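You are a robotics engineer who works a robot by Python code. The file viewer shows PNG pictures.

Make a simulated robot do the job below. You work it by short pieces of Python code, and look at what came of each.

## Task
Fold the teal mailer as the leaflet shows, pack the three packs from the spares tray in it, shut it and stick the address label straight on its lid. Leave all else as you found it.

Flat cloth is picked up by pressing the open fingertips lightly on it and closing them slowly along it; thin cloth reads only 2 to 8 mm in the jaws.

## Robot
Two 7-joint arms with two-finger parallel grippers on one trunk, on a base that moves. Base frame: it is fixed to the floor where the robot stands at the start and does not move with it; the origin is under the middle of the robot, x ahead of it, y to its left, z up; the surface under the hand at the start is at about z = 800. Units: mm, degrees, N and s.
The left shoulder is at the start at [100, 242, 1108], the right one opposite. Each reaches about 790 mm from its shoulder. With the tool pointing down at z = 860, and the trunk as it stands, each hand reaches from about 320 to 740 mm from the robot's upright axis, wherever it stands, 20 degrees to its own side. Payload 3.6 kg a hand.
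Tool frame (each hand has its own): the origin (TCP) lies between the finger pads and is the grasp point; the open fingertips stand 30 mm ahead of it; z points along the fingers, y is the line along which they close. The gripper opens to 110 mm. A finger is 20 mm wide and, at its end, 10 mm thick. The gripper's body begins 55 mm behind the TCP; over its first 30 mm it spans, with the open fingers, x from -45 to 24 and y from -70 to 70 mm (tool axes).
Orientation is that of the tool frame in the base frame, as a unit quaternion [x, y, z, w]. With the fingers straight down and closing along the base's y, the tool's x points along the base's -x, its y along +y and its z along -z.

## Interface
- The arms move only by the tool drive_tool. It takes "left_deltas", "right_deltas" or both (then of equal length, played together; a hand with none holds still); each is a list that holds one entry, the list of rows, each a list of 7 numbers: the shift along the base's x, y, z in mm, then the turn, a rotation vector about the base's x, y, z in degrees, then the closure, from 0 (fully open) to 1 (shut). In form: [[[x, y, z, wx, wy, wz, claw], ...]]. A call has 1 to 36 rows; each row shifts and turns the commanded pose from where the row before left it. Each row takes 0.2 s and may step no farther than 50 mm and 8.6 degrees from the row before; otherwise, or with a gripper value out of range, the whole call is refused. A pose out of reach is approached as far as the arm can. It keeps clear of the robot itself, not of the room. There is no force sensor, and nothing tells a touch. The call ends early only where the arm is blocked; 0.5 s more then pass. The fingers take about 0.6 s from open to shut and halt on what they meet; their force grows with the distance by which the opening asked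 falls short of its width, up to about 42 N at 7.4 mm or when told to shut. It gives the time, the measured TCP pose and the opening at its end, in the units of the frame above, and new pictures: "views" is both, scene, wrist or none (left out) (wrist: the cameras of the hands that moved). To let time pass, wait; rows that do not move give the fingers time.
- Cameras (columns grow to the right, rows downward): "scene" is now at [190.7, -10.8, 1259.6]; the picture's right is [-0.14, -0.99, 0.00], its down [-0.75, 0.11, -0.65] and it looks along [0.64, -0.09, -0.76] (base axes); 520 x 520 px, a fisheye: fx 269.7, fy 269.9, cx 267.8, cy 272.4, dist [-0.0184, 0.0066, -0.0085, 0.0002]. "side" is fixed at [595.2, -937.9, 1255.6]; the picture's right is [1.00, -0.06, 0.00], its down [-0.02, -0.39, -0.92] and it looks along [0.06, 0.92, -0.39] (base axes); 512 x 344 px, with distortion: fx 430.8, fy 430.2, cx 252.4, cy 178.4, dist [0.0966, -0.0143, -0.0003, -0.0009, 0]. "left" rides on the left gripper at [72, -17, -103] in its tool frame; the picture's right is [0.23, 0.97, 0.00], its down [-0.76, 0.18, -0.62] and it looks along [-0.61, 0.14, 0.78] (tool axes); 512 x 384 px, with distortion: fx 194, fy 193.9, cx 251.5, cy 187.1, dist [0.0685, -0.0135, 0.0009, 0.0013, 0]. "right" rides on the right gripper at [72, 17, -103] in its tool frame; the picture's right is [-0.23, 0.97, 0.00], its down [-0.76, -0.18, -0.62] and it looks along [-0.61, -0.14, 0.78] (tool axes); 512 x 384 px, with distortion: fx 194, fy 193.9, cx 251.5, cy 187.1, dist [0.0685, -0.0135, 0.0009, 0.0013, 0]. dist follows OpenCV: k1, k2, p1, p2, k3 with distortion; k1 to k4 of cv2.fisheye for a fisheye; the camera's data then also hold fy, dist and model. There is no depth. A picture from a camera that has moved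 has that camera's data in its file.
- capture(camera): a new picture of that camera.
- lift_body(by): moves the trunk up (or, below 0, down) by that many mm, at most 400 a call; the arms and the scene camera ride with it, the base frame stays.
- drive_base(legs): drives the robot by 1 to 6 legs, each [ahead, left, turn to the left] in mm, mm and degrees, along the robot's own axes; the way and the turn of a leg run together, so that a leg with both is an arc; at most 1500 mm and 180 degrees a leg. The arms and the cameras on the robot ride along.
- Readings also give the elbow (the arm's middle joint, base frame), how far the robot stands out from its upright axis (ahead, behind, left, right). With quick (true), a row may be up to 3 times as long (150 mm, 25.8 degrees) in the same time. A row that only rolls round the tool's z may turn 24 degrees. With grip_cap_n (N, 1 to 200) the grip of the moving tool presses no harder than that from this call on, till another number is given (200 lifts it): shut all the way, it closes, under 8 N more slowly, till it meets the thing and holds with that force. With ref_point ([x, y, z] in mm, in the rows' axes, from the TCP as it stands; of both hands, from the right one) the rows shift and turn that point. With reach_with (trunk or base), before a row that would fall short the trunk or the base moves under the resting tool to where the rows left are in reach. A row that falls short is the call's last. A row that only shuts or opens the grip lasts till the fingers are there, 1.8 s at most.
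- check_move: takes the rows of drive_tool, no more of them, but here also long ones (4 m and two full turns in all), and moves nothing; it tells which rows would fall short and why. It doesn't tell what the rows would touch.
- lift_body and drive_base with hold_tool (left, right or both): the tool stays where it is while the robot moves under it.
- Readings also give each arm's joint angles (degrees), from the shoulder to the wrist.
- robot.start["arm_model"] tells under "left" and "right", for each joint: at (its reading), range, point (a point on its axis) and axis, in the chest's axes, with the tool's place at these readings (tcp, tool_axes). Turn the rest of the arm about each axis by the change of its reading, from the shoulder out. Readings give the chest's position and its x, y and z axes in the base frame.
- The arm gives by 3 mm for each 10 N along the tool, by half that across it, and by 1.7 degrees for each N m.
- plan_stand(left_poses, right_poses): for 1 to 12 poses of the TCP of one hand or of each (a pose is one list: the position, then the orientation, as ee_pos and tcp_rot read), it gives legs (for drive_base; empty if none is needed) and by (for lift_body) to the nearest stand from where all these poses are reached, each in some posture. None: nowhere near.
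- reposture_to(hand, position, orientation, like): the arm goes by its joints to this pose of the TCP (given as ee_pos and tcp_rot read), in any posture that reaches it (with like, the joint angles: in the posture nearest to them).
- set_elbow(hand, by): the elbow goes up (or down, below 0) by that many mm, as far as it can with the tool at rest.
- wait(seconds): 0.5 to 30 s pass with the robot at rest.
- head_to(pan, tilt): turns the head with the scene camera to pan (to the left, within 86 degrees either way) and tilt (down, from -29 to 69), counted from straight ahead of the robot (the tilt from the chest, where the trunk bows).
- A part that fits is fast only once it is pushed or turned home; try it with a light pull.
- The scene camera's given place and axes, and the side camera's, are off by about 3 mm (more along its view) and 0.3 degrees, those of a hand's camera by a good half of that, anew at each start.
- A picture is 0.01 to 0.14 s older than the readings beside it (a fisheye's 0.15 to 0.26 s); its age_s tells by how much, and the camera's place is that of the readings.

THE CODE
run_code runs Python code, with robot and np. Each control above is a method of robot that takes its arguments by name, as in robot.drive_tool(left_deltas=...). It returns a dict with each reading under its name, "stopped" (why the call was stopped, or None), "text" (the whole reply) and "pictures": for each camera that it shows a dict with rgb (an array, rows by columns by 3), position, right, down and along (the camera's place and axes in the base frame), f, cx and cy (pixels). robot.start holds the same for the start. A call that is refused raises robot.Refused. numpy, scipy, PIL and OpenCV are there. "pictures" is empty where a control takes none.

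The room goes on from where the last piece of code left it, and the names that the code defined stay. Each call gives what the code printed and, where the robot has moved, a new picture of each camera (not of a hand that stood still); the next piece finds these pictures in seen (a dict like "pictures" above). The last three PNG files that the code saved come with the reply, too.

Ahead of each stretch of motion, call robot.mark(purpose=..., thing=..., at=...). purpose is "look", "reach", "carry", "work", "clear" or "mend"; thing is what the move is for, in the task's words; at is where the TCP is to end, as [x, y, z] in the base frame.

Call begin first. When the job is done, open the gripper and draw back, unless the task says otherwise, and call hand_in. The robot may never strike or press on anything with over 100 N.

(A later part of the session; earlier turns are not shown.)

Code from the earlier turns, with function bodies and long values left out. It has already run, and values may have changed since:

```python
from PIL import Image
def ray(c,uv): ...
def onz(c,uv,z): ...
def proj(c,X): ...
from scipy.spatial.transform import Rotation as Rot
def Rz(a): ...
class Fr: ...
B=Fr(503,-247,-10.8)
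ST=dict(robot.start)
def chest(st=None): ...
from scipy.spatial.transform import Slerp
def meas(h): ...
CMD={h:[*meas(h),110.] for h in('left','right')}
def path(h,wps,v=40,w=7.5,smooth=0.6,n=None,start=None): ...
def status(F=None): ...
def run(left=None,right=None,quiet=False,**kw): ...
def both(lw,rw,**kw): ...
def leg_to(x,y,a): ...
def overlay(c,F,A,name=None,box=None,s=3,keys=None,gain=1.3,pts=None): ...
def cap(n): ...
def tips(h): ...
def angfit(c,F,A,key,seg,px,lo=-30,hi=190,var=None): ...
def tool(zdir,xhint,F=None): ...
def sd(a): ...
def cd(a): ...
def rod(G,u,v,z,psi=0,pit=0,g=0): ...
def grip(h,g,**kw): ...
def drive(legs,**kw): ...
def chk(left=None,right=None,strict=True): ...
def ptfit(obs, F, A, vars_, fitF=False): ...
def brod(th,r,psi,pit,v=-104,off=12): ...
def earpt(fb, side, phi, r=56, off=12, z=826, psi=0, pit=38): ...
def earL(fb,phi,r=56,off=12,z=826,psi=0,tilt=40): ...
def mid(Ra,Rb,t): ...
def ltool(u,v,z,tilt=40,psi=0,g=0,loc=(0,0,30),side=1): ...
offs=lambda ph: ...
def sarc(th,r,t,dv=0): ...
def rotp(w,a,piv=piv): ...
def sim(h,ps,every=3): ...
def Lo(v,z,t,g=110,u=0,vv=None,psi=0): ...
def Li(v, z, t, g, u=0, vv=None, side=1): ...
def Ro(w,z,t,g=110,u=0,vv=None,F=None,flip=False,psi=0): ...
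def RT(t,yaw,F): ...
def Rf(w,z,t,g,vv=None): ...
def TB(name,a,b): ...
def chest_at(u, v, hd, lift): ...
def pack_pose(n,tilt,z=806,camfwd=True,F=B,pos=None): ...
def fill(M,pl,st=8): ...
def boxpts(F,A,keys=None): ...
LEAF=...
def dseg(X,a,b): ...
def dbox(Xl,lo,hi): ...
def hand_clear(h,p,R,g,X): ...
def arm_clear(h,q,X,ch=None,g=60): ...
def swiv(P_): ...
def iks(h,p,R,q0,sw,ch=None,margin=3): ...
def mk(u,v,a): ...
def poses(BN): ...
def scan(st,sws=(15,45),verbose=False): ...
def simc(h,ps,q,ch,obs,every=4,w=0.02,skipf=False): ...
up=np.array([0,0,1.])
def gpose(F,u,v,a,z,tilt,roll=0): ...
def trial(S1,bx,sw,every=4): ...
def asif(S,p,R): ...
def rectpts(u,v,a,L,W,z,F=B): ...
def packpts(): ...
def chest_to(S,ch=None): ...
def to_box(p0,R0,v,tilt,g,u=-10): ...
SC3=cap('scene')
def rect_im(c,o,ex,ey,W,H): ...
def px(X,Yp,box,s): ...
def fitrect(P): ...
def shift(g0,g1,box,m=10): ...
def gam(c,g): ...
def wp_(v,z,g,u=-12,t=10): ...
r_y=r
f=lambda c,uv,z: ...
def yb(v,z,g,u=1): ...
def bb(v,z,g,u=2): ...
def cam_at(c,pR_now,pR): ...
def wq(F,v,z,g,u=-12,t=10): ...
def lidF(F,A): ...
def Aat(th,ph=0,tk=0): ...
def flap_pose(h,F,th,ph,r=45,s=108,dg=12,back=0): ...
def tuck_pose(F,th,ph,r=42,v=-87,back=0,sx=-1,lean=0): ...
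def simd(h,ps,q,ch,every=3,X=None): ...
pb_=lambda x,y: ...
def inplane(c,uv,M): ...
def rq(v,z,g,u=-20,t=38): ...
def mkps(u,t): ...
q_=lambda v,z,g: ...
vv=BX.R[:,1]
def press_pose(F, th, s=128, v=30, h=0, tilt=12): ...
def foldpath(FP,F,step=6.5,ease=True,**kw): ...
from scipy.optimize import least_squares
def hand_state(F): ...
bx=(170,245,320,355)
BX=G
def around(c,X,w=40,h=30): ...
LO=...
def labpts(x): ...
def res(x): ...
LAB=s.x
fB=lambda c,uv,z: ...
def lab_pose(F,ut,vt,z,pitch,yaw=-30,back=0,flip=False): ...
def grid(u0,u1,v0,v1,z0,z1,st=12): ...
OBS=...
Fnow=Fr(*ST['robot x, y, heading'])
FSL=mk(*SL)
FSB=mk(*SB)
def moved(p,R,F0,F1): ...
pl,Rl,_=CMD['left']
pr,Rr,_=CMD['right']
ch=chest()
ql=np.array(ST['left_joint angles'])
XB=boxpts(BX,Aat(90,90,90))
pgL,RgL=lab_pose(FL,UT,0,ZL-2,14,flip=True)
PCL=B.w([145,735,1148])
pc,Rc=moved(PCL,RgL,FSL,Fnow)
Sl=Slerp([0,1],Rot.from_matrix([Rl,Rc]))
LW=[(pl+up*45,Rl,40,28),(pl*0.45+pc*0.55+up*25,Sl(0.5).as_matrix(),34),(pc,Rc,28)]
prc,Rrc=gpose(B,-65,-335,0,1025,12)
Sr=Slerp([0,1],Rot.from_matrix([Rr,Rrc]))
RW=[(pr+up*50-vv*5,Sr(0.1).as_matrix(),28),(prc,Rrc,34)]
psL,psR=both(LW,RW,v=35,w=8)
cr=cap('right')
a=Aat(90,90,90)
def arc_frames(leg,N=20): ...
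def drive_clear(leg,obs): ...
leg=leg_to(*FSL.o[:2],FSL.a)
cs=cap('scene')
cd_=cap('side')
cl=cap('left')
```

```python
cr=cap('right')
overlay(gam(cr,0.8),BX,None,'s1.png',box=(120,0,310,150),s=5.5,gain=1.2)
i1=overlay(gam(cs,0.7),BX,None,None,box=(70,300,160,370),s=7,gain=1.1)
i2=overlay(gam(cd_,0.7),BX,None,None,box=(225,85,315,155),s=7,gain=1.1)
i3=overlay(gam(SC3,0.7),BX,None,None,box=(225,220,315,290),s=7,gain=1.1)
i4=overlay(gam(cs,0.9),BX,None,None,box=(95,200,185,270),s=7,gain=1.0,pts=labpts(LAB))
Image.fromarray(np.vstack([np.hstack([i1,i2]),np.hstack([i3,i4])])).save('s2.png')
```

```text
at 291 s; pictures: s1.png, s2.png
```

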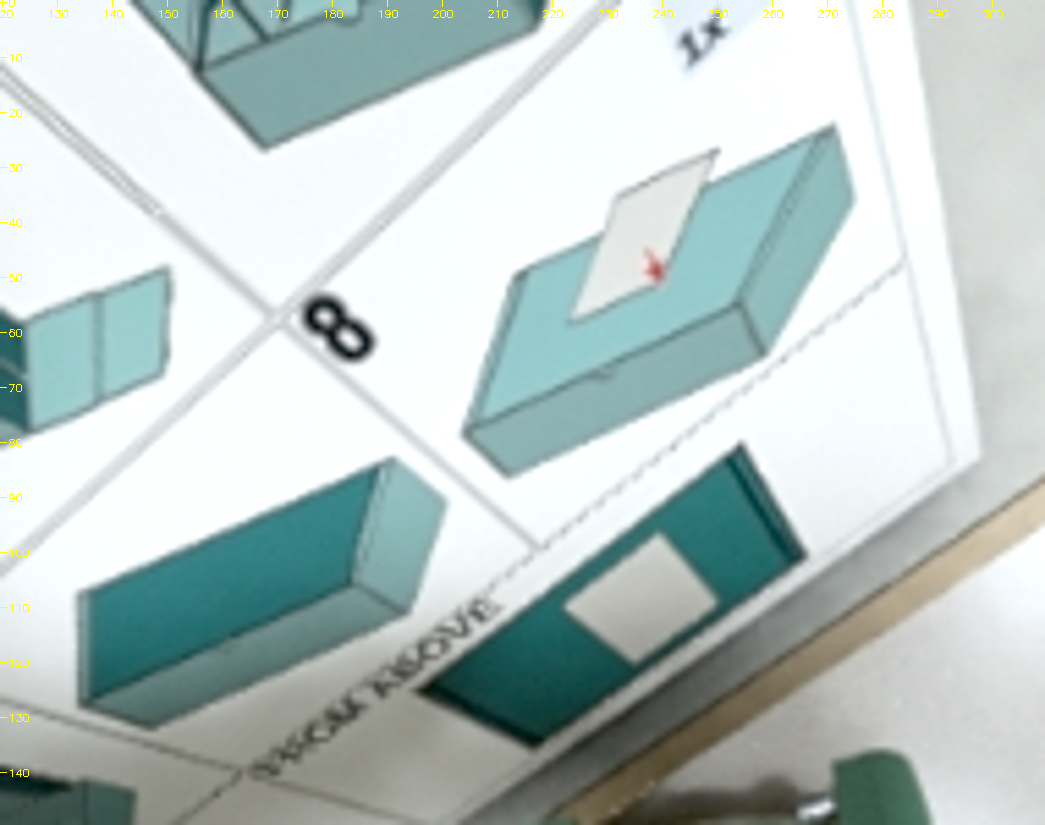

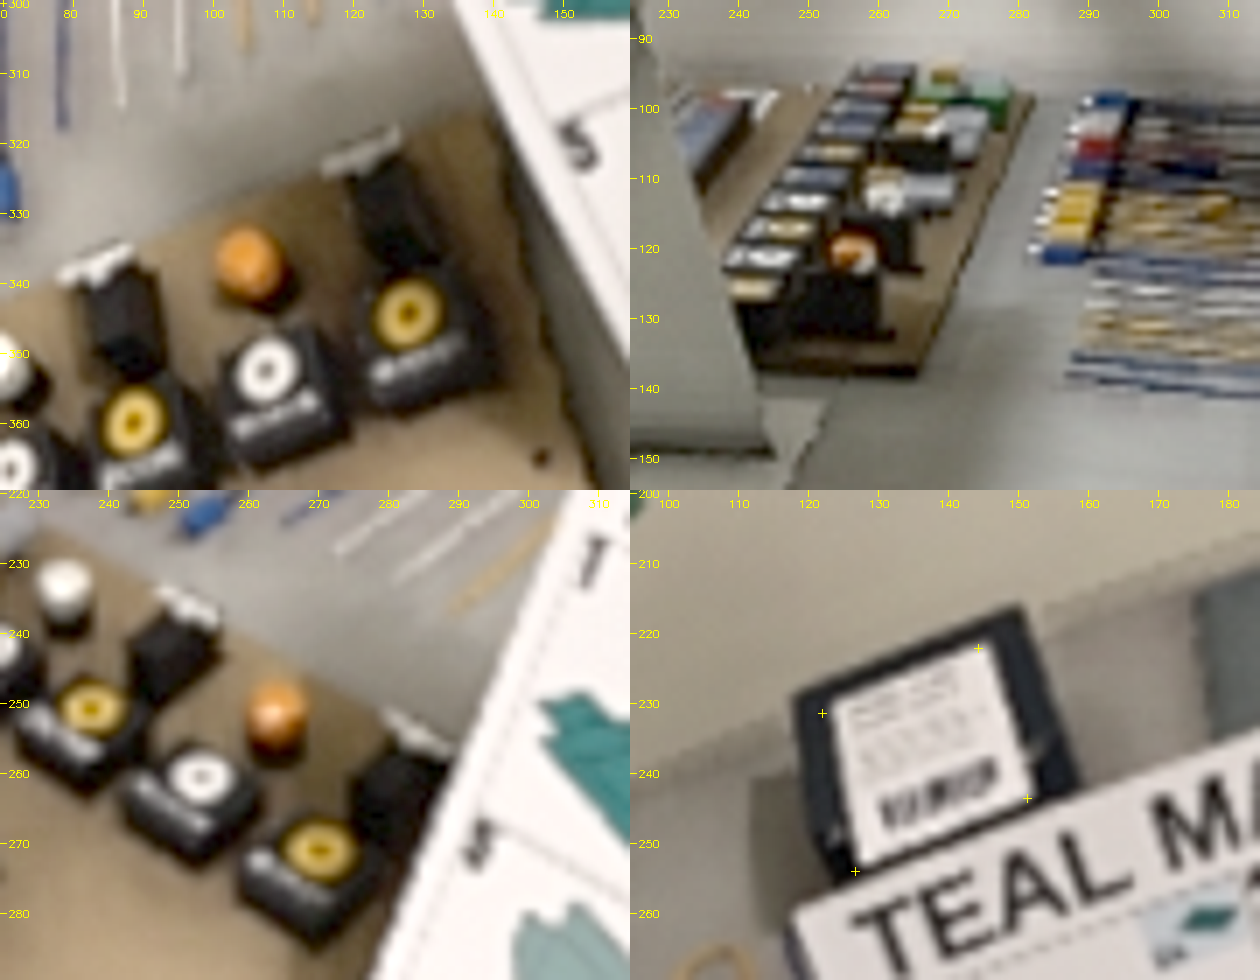

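```python
b4=(95,200,185,270)
LO2=LO+[(cs,0,px(832-630,706-490,b4,7)),(cs,1,px(991-630,642-490,b4,7)),(cs,2,px(1037-630,794-490,b4,7)),(cs,3,px(864-630,863-490,b4,7)),(cl,2,(52,29.5))]
def fitlab(LO,x0,wt):
    def res(x):
        P=labpts(x);return np.concatenate([(proj(c,P[i])[0]-p)*wt(c) for c,i,p in LO])
    s=least_squares(res,x0);print(s.x.round(1),s.fun.round(1));return s.x
LAB=fitlab(LO2,LAB,lambda c:0.5 if c is r_y else 1)
FL=mk(LAB[0],LAB[1],LAB[3]);ZL=LAB[2];UT=-LAB[4]/2+17
pgL,RgL=lab_pose(FL,UT,0,ZL-2,14,flip=True)
pa_,_=lab_pose(FL,UT,0,ZL-2,14,back=50,flip=True)
psD=path('left',[(pa_+up*45-B.R[:,0]*8,RgL,28)],v=38)
q2=simc('left',psD,np.array(ST['left_joint angles']),chest(),OBS,every=2)
chk(psD)
r=run(psD)
cs=cap('scene');cd_=cap('side');cl=cap('left');LW6=cl
overlay(gam(cl,0.7),BX,None,'s1.png',box=(100,0,360,220),s=4,pts=np.r_[labpts(LAB),tips('left')],gain=1.1)
overlay(gam(cd_,0.7),BX,None,'s2.png',box=(220,60,380,170),s=6,pts=np.r_[labpts(LAB),tips('left')],gain=1.1)
```

```text
[310.8 677.8 874.8   0.7 113.6  77.6] [-0.2  0.2 -0.3 -0.  -0.  -0.9 -0.3 -0.8  0.9  0.7  0.3 -0.   1.1  0.4  1.1  0.6 -0.2 -0.5  0.7 -0.3  1.1 -0.9  1.  -1.   0.4  0.3  0.7 -0.8 -1.   0.5 -1.5
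  0.3 -0.9 -0.4 -0.7  0.3 -1.2  0.7]
0 [ 146.  722. 1136.] [ 119   66 -123  124   16  -54   32] e0 d333 sw14 elb [-100. 1080. 1255.]  leaf:body 58 parts:body 239 leads:body 274 block:fing 257
2 [ 161.  720. 1075.] [ 108   63 -123  118    2  -53   41] e0 d359 sw16 elb [ -85. 1065. 1229.]  leaf:body 52 parts:body 180 leads:body 213 block:fing 196
4 [ 177.  718. 1008.] [  97   58 -122  109  -10  -53   52] e0 d397 sw19 elb [ -71. 1044. 1197.]  leaf:wr 64 parts:body 119 leads:body 146 block:fing 131
6 [192. 717. 947.] [  88   52 -121   98  -20  -53   61] e0 d439 sw20 elb [ -61. 1019. 1164.]  leaf:wr 84 parts:body 63 leads:body 85 block:fing 78
7 [195. 717. 935.] [  86   51 -120   95  -22  -53   63] e0 d448 sw20 elb [ -60. 1014. 1157.]  leaf:wr 88 parts:body 52 leads:body 73 block:fing 69
worst {'leaf': (48, 'body', 1), 'parts': (52, 'body', 7), 'leads': (73, 'body', 7), 'block': (69, 'fing', 7)}
check: 8 every row is in reach
left tcp(F) [197.  716.7 934.8] meas-cmd(F) [1.7 0.2 0.2] rot err [ 0.1 -0.   0. ] gap 28.2 q [  86   51 -120   95  -22  -53   62] elb [ -64. 1016. 1156.]
right tcp(F) [-166.7  372.3 1054.6] meas-cmd(F) [0.3 0.6 0. ] rot err [-0.1  0.  -0. ] gap 33.8 q [ 102   46  -90  127 -131  108   47] elb [-376.  154. 1233.]
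t 293.3 base [151.7, 514.4, -32.6] chest [189.7, 489.1, 1215.4] stopped None
at 293 s; pictures: scene, left, side, s1.png, s2.png
```

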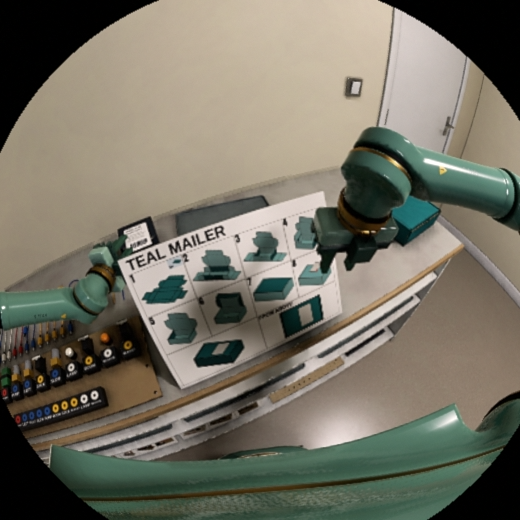

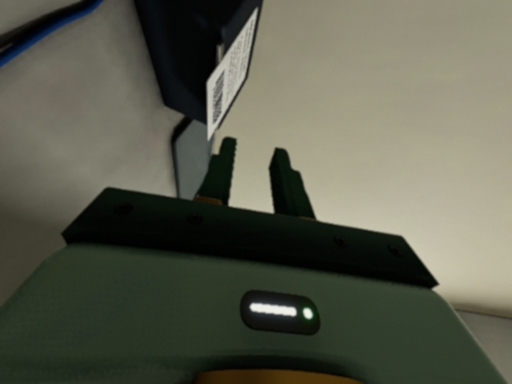

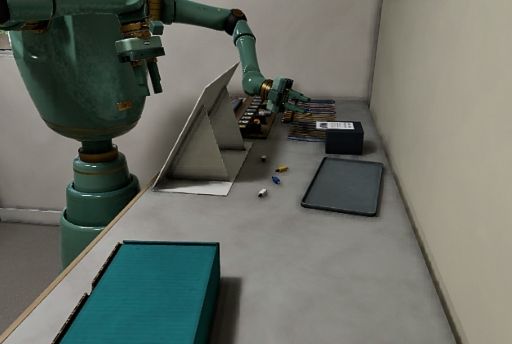

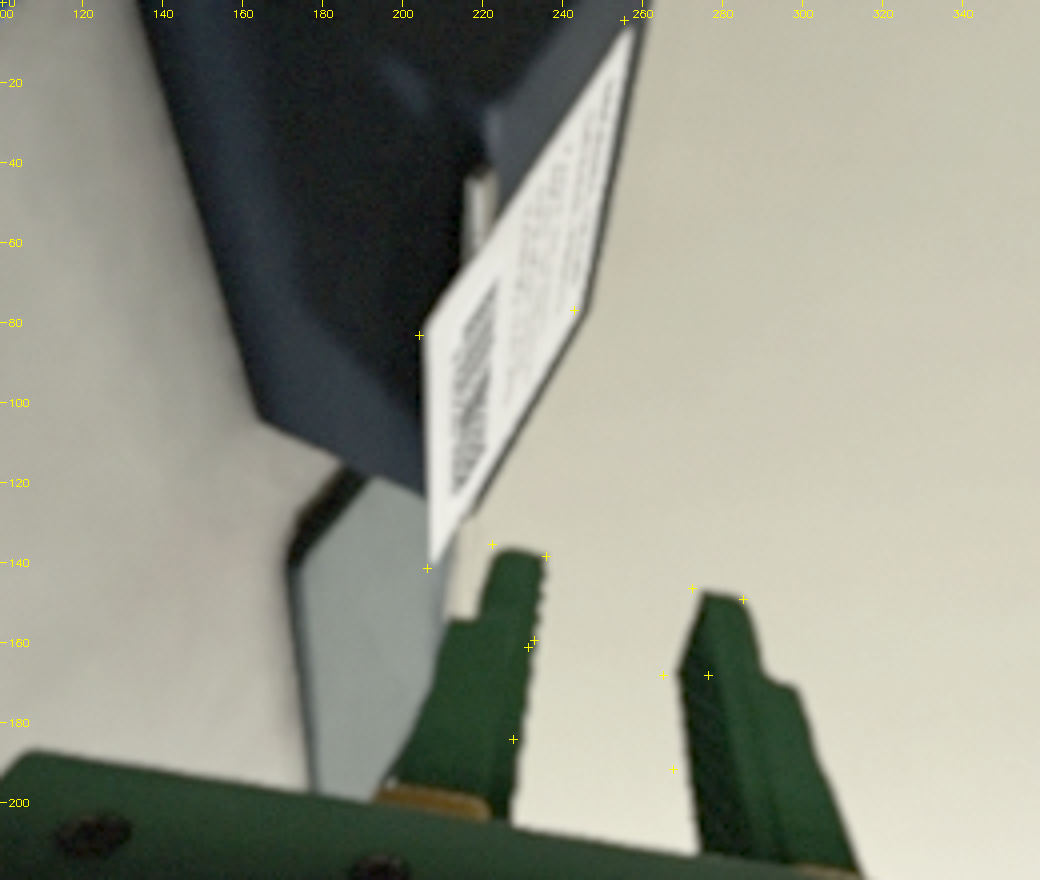

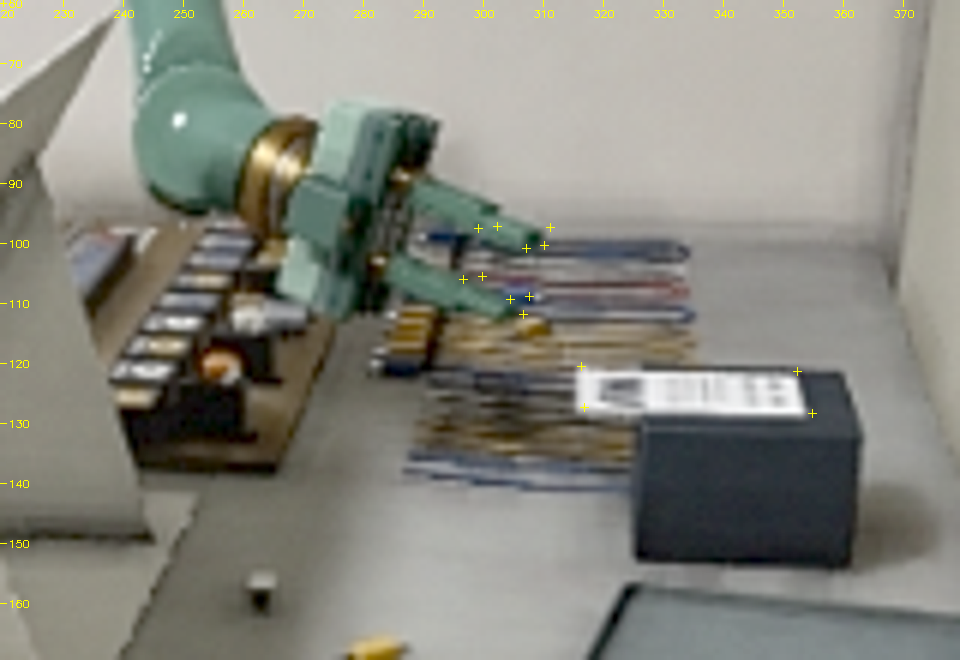

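```python
b5=(100,0,360,220)
LO3=LO2+[(LW6,0,px(632,24,b5,4)),(LW6,1,px(583,311,b5,4)),(LW6,2,px(432,564,b5,4)),(LW6,3,px(425,326,b5,4))]
LAB=fitlab(LO3,LAB,lambda c:0.5 if c is r_y else (1.5 if c is LW6 else 0.7))
FL=mk(LAB[0],LAB[1],LAB[3]);ZL=LAB[2]
fF=lambda c,uv,z:FL.l(np.ravel(onz(c,np.array(uv,float),z))).round(1)
def on_v(c,uv,F,v):
    d=ray(c,uv)[0]@F.R;o=F.l(c['position']);return (o+d*(v-o[1])/d[1]).round(1)
for nm,p,vs in(('bar end',(476,172),(39,42,45)),('bar low',(466,178),(39,42,45)),('corner',(487,108),(52,56,60))):
    print(nm,[on_v(LW6,px(*p,b5,4),FL,v) for v in vs])
print('foot',fF(LW6,px(258,412,b5,4),800),'far right corner top',fF(LW6,px(474,515,b5,4),ZL-1))
print(FL.l(labpts(LAB)))
overlay(gam(LW6,0.5),BX,None,'s1.png',box=(180,0,280,150),s=7,pts=labpts(LAB),gain=1.0)
```

```text
[311.6 678.4 876.   -0.1 113.3  77.1] [-0.  -0.1 -0.2 -0.2 -0.3 -0.9 -0.3 -0.9  0.9  0.2  0.3 -0.2  0.6 -0.2  0.7 -0.   0.1 -0.5  0.5 -0.5  0.8 -1.   1.  -1.  -0.6 -0.1  0.1 -0.7 -0.7 -0.  -1.1
  0.  -1.1 -0.4 -0.9 -0.1 -0.7 -0.4 -0.7 -0.5 -2.2 -0.  -0.2  0.6  1.   0.6]
bar end [array([-13.6,  39. , 866.8]), array([-17.9,  42. , 868.6]), array([-22.1,  45. , 870.3])]
bar low [array([-16.5,  39. , 865.9]), array([-20.7,  42. , 867.7]), array([-24.8,  45. , 869.4])]
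corner [array([-14.9,  52. , 869.1]), array([-21.2,  56. , 871.6]), array([-27.5,  60. , 874.1])]
foot [-18.8 -59.  800. ] far right corner top [-24.  -54.1 875. ]
[[ 56.6  38.5 876. ]
 [ 56.6 -38.5 876. ]
 [-56.6 -38.5 876. ]
 [-56.6  38.5 876. ]]
at 293 s; pictures: s1.png
```

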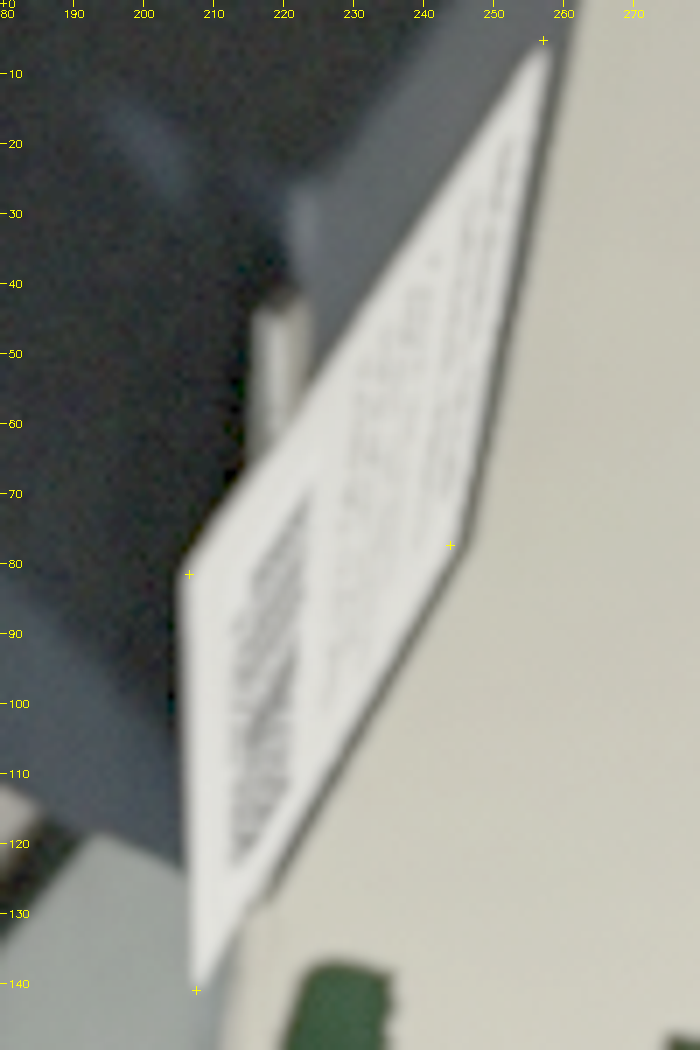

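```python
UT=-38.5
pgL,RgL=lab_pose(FL,UT,0,873.5,13.5,flip=True)
pgL=pgL-B.R[:,0]*1.0   # the arm stands about 1 mm ahead of its command
pa_=pgL-RgL[:,2]*42
psG=path('left',[(pa_+up*3,RgL,26,20),(pgL,RgL,24,13)],v=20)
q2=simc('left',psG,np.array(ST['left_joint angles']),chest(),OBS,every=0)
chk(psG)
r=run(psG)
cs=cap('scene');cd_=cap('side');cl=cap('left')
print(FL.l(tips('left')).round(1))
overlay(gam(cl,0.6),BX,None,'s1.png',box=(130,0,340,220),s=4.5,pts=np.r_[labpts(LAB),tips('left')],gain=1.0)
overlay(gam(cd_,0.7),BX,None,'s2.png',box=(220,60,380,170),s=6,gain=1.1)
overlay(gam(cs,0.8),BX,None,'s3.png',box=(80,200,180,310),s=8,gain=1.0)
```

```text
worst {'leaf': (92, 'wr', 0), 'parts': (20, 'wr', 7), 'leads': (18, 'body', 7), 'block': (8, 'fing', 7)}
check: 8 every row is in reach
left tcp(F) [248.3 693.8 877.3] meas-cmd(F) [ 1.4  0.3 -2.3] rot err [ 0.1 -0.2  0.2] gap 24.0 q [  77   38 -118   69  -35  -45   76] elb [ -52.  951. 1113.]
right tcp(F) [-166.7  372.1 1054.7] meas-cmd(F) [0.3 0.4 0.1] rot err [-0.1  0.  -0. ] gap 33.8 q [ 102   46  -90  127 -131  108   47] elb [-380.  155. 1237.]
t 295.4 base [151.7, 514.4, -32.6] chest [189.6, 488.9, 1215.6] stopped None
[[-30.4   9.1 881.8]
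 [-40.1  -8.3 884.1]
 [-28.1   9.1 891.6]
 [-55.7  24.  887.8]
 [-65.4   6.6 890.1]
 [-35.9   9.1 858.5]
 [-45.6  -8.3 860.7]
 [-38.2   9.1 848.7]
 [-61.3  24.  864.5]
 [-70.9   6.7 866.8]]
at 295 s; pictures: scene, left, side, s1.png, s2.png, s3.png
```

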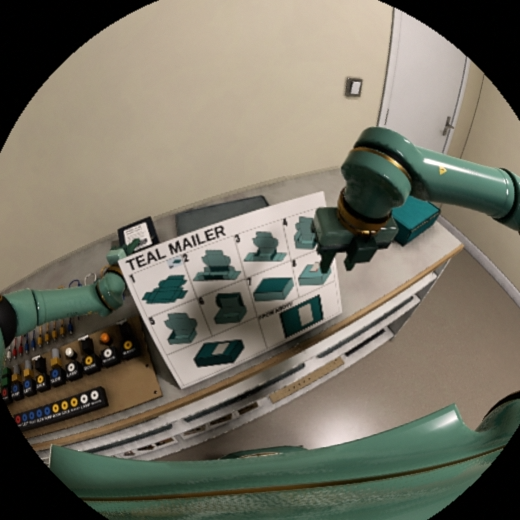

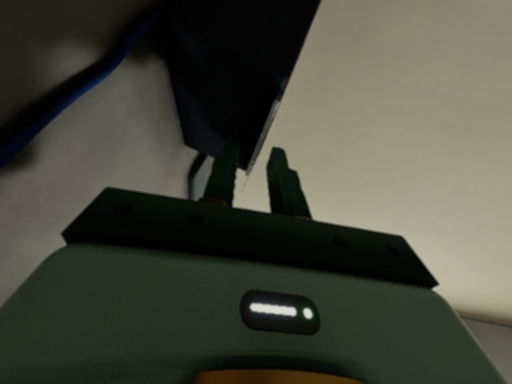

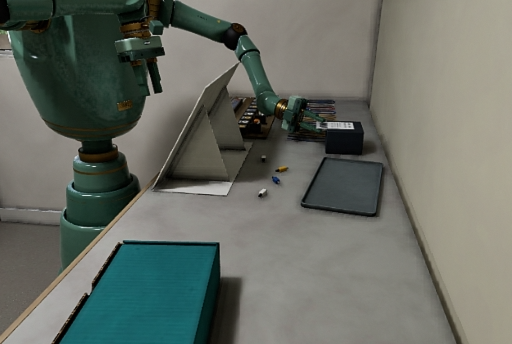

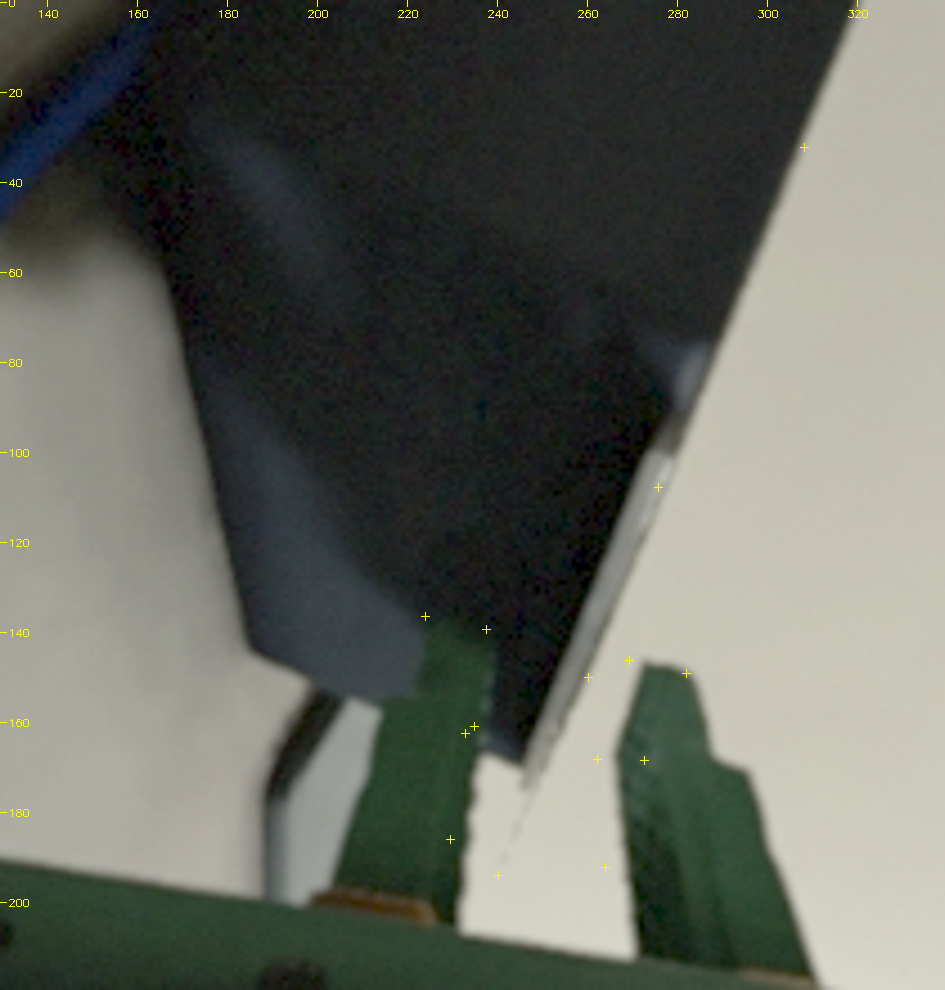

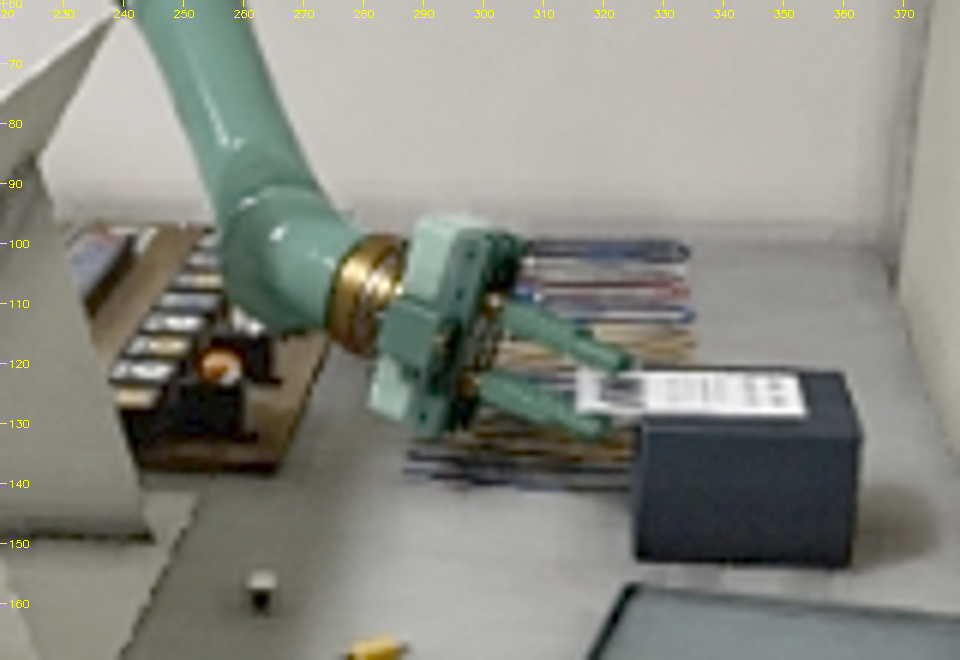

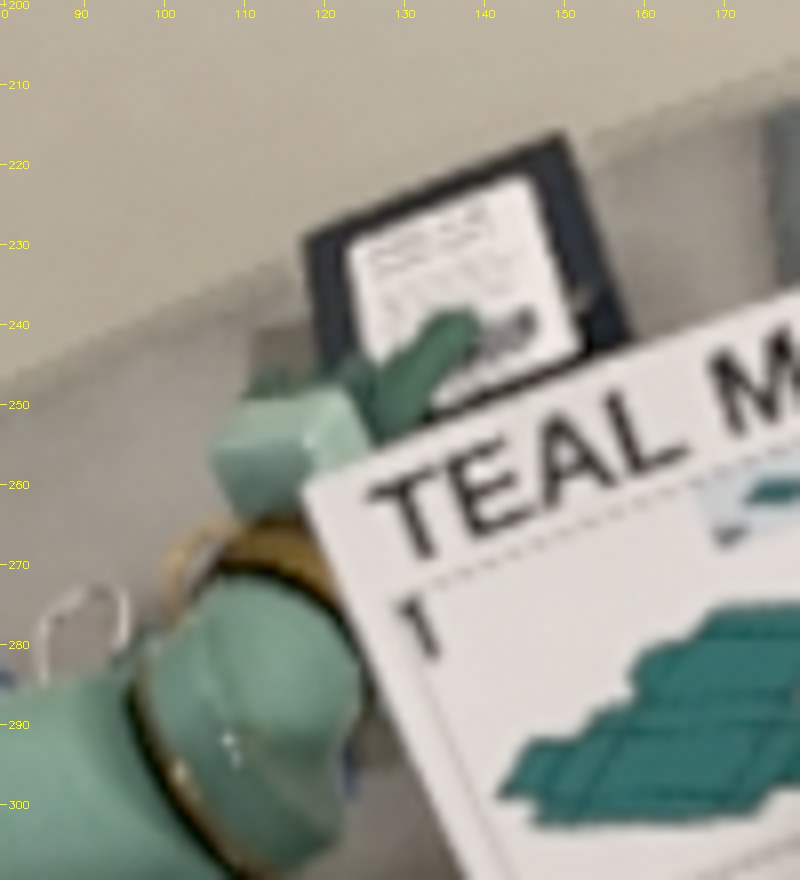

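```python
p,R,_=CMD['left']
r=run([[p+up*2,R,12],[p+up*3.5,R,4],[p+up*3.5,R,0]],grip_cap_n=25,quiet=True)
r=grip('left',0)
cs=cap('scene');cd_=cap('side');cl=cap('left')
PGRAB=meas('left')
overlay(gam(cl,0.6),BX,None,'s1.png',box=(130,0,340,220),s=4.5,gain=1.0)
overlay(gam(cd_,0.7),BX,None,'s2.png',box=(270,85,380,165),s=9,gain=1.1)
```

```text
left tcp(F) [247.8 693.6 882.7] meas-cmd(F) [ 1.   0.1 -0.4] rot err [ 0.2 -0.1  0.1] gap 4.3 q [  78   39 -118   70  -34  -45   75] elb [ -50.  954. 1117.]
right tcp(F) [-165.8  371.9 1053.8] meas-cmd(F) [ 1.2  0.2 -0.8] rot err [-0.1  0.1 -0. ] gap 33.8 q [ 102   46  -90  127 -131  108   47] elb [-380.  155. 1237.]
t 297.6 base [151.7, 514.3, -32.6] chest [189.8, 489.4, 1216.1] stopped None
at 298 s; pictures: scene, left, side, s1.png, s2.png
```

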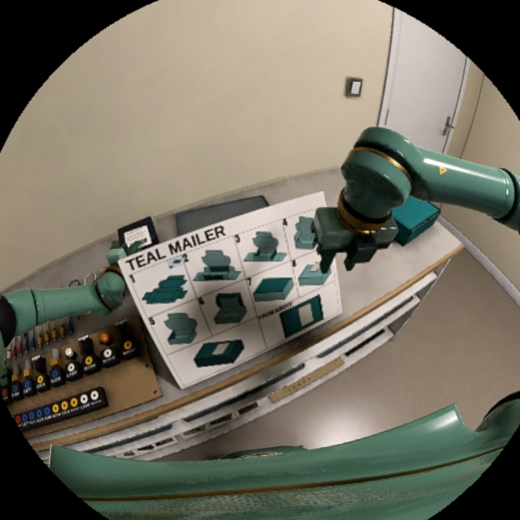

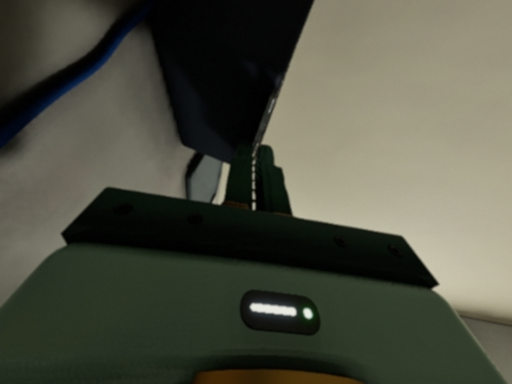

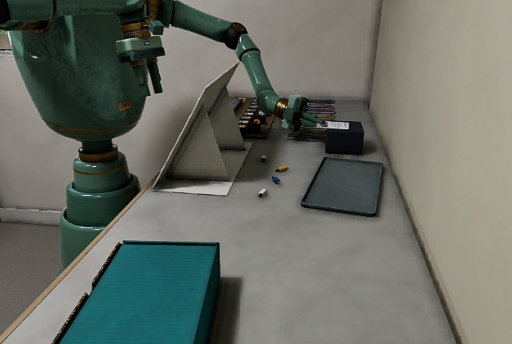

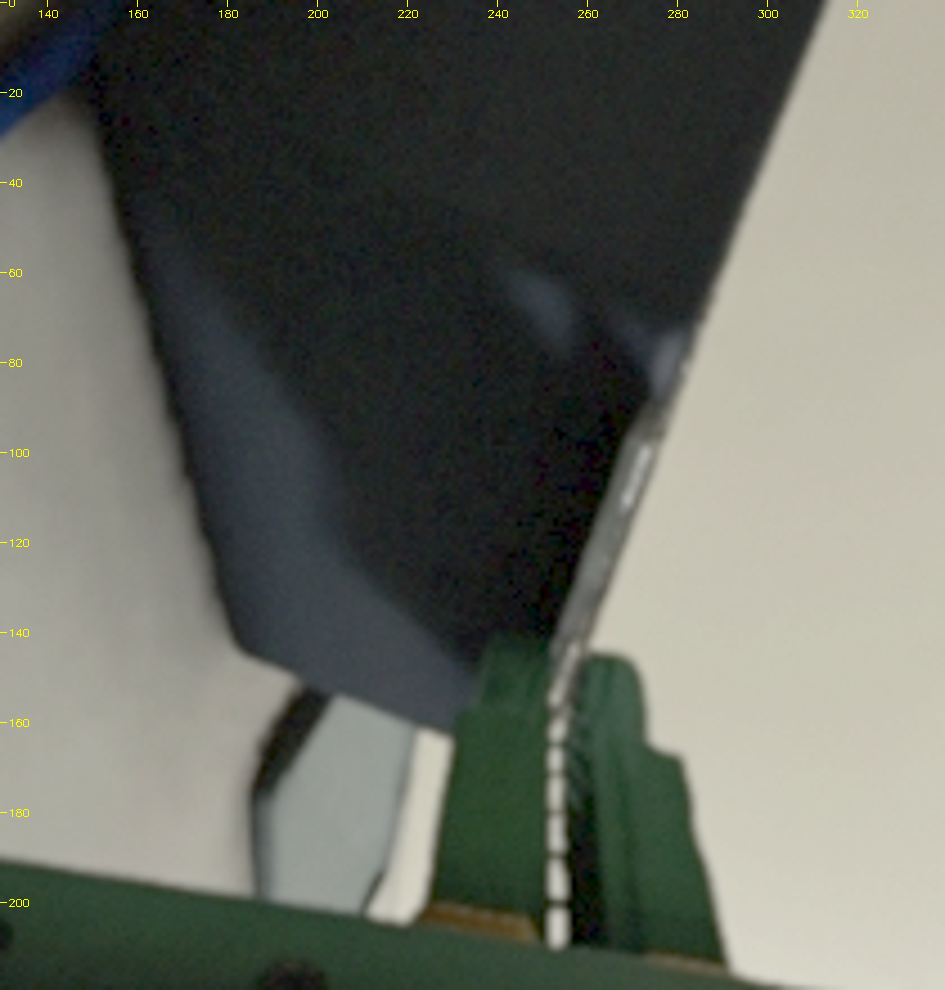

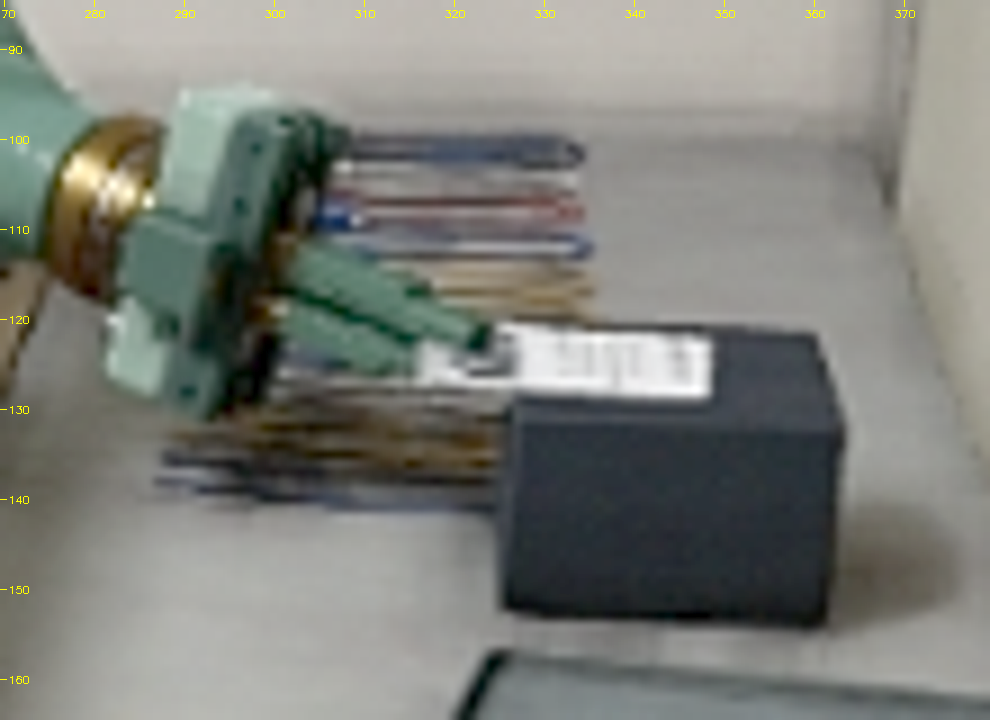

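```python
p,R,_=CMD['left']
ps=path('left',[(p+up*26-B.R[:,0]*3,R,0,7),(p+up*55-B.R[:,0]*14,R,0,14)],v=8)
robot.mark(purpose='carry',thing='address label',at=list(map(float,BX.w([-68,-5,895]))))
r=run(ps)
cs=cap('scene');cd_=cap('side');cl=cap('left')
overlay(gam(cl,0.6),BX,None,'s1.png',box=(130,0,340,220),s=4.5,gain=1.0)
overlay(gam(cd_,0.7),BX,None,'s2.png',box=(270,75,380,165),s=9,gain=1.1)
overlay(gam(cs,0.8),BX,None,'s3.png',box=(80,185,180,295),s=8,gain=1.0)
```

```text
left tcp(F) [235.6 694.1 938.6] meas-cmd(F) [2.8 0.7 0.5] rot err [0.  0.2 0.2] gap 0.1 q [  87   45 -120   84  -23  -46   64] elb [ -47.  982. 1155.]
right tcp(F) [-166.2  373.2 1054. ] meas-cmd(F) [ 0.8  1.5 -0.6] rot err [-0.1  0.  -0. ] gap 33.8 q [ 103   46  -90  127 -131  108   47] elb [-378.  157. 1237.]
t 300.4 base [151.7, 514.4, -32.6] chest [190.4, 490.1, 1215.1] stopped None
at 300 s; pictures: scene, left, side, s1.png, s2.png, s3.png
```

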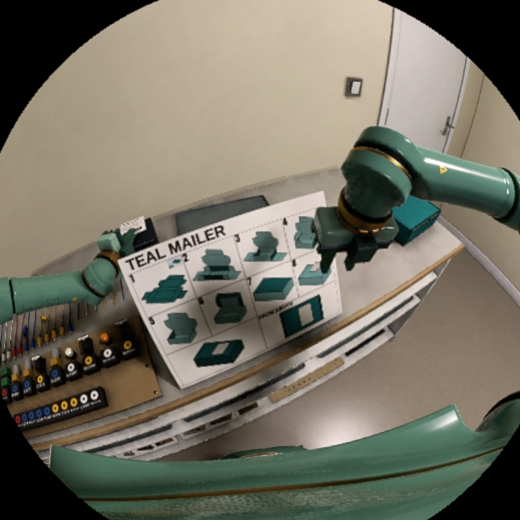

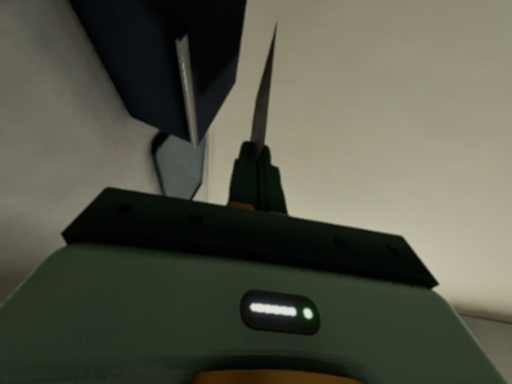

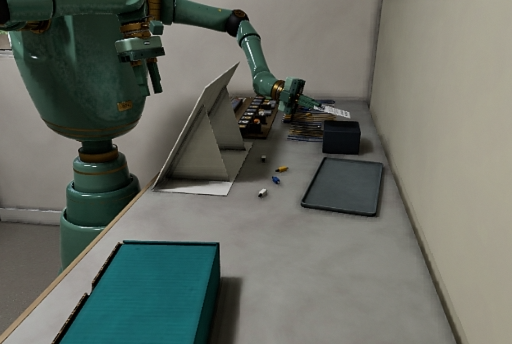

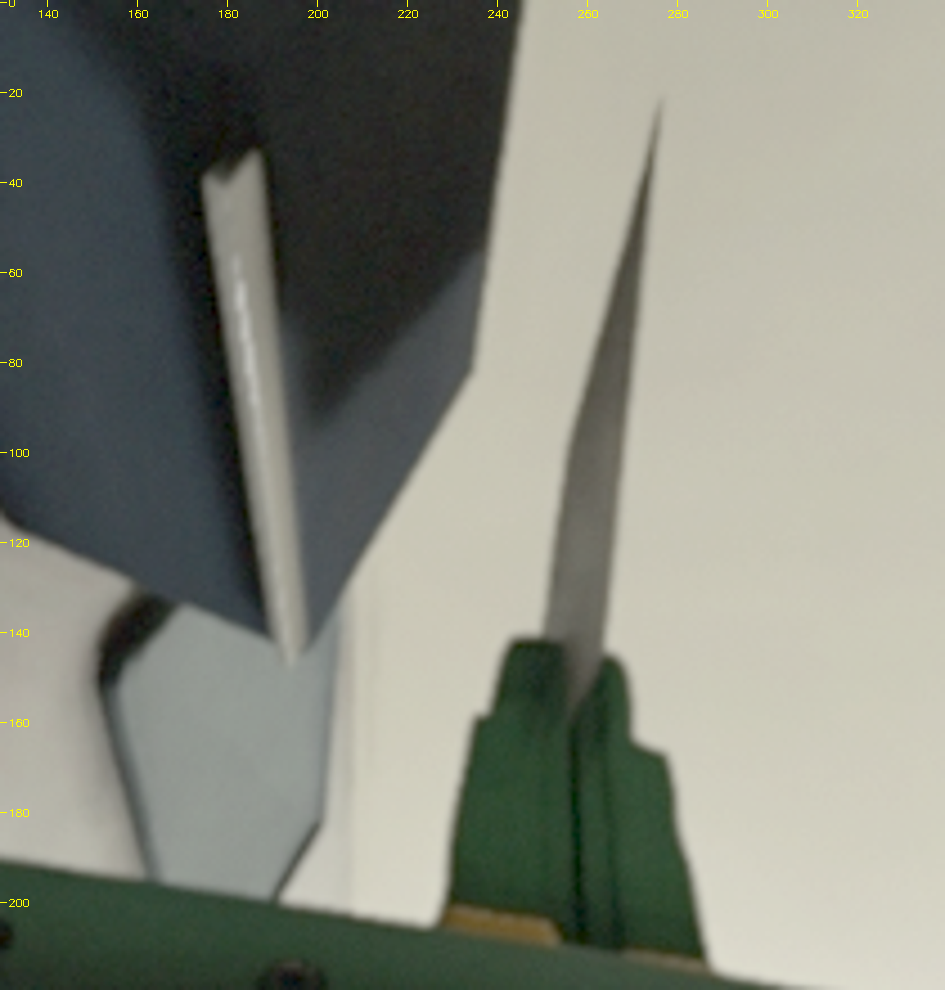

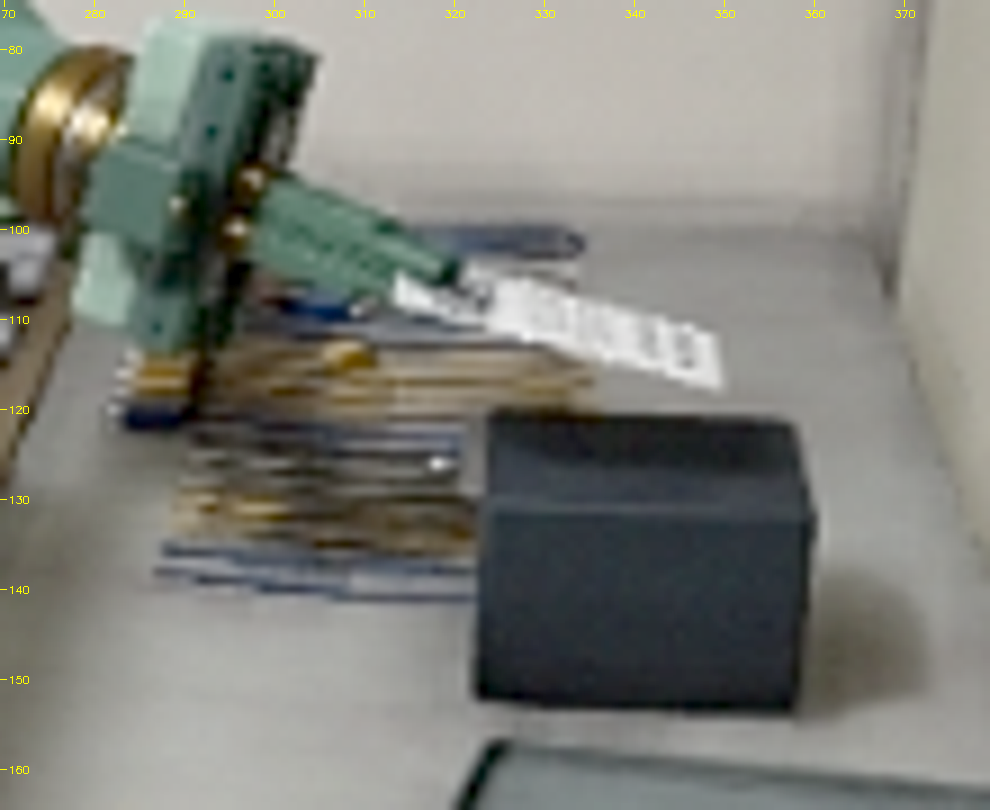

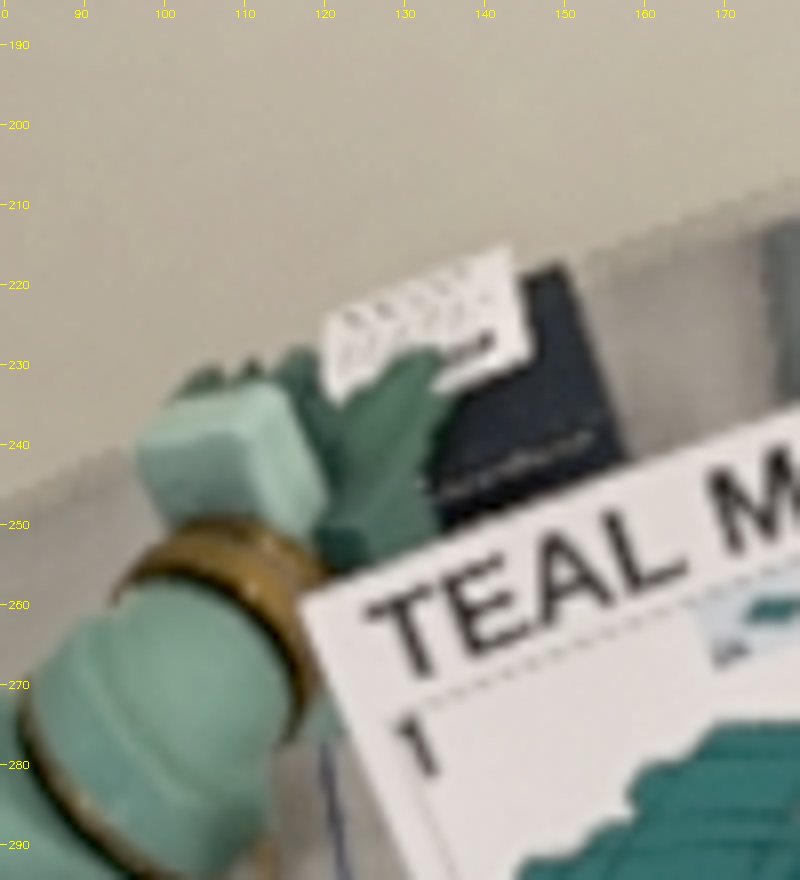

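```python
p,R,_=CMD['left']
ps=path('left',[(B.w([160,715,1150]),R,0)],v=36)
q2=simc('left',ps,np.array(ST['left_joint angles']),chest(),OBS,every=0)
chk(ps)
r=run(ps,quiet=True)
leg=leg_to(*FSB.o[:2],FSB.a);print(leg)
drive_clear(leg,{'leaf':LEAF,'box':XB})
status()
```

```text
worst {'leaf': (56, 'body', 5), 'parts': (80, 'body', 0), 'leads': (89, 'body', 0), 'block': (67, 'fing', 0)}
check: 8 every row is in reach
[108.13630649012006, -868.1788288662179, 25.8]
{('left', 'leaf'): (37, 'body'), ('left', 'box'): (282, 'body'), ('right', 'leaf'): (104, 'fing'), ('right', 'box'): (153, 'fing')} [array([-488.,  682.]), array([-531.,  468.]), array([-550.,  250.]), array([-545.,   32.]), array([-515., -185.])]
left tcp(F) [ 161.5  715.7 1151.1] meas-cmd(F) [1.5 0.7 1.1] rot err [0.  0.2 0.2] gap 0.1 q [ 121   64 -122  121   18  -51   29] elb [ -97. 1076. 1262.]
right tcp(F) [-166.4  373.4 1054.2] meas-cmd(F) [ 0.6  1.7 -0.4] rot err [-0.1  0.  -0. ] gap 33.8 q [ 103   46  -90  127 -131  108   47] elb [-378.  157. 1237.]
t 302.5 base [151.7, 514.4, -32.6] chest [190.1, 490.4, 1215.5] stopped None
at 302 s; pictures: scene, left, side
```

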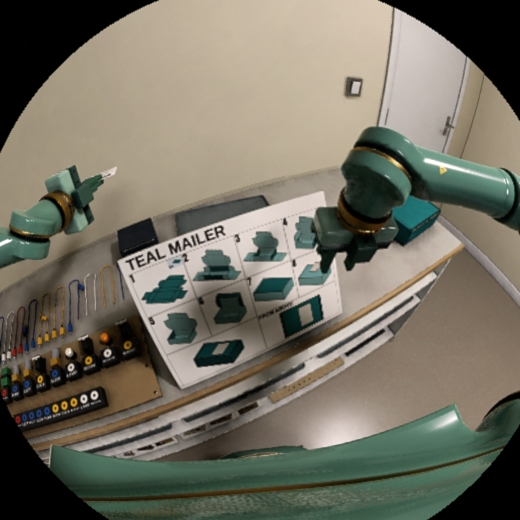

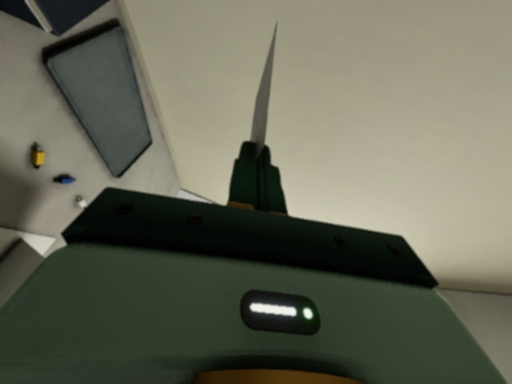

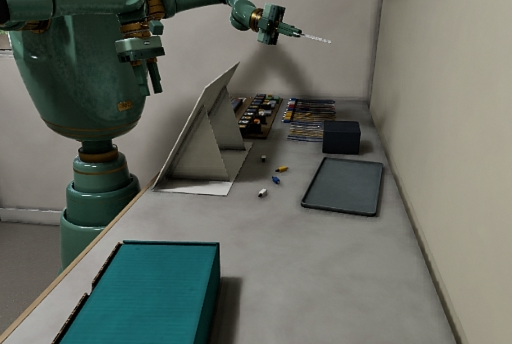

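```python
drive([leg]);CMD['left'][2]=0;status()
print(B.l(np.r_[ST['robot x, y, heading'][:2],0]),ST['robot x, y, heading'][2]-B.a)
cs=cap('scene');cd_=cap('side');cl=cap('left');cr=cap('right')
a=Aat(90.7,90,90)
overlay(gam(cs,0.8),BX,a,'s1.png',box=(190,235,340,345),s=7,gain=1.1,keys=['lid','f','l1','r1'])
overlay(gam(cr,0.7),BX,a,'s2.png',box=(0,0,300,200),s=3.5,keys=['lid','f','l1','r1'])
```

```text
left tcp(F) [  59.3  140.9 1150.8] meas-cmd(F) [0. 0. 0.] rot err [0. 0. 0.] gap 0.1 q [ 120   64 -122  120   18  -51   29] elb [-331.  346. 1265.]
right tcp(F) [ -83.6 -313.9 1054.1] meas-cmd(F) [0. 0. 0.] rot err [0. 0. 0.] gap 33.8 q [ 103   46  -90  127 -131  108   47] elb [-176. -601. 1236.]
t 307.5 base [-30.2, -329.7, -6.3] chest [12.5, -334.7, 1215.4] stopped None
[-508.3 -181.1    0. ] 4.500000000000001
at 308 s; pictures: scene, right, left, side, s1.png, s2.png
```

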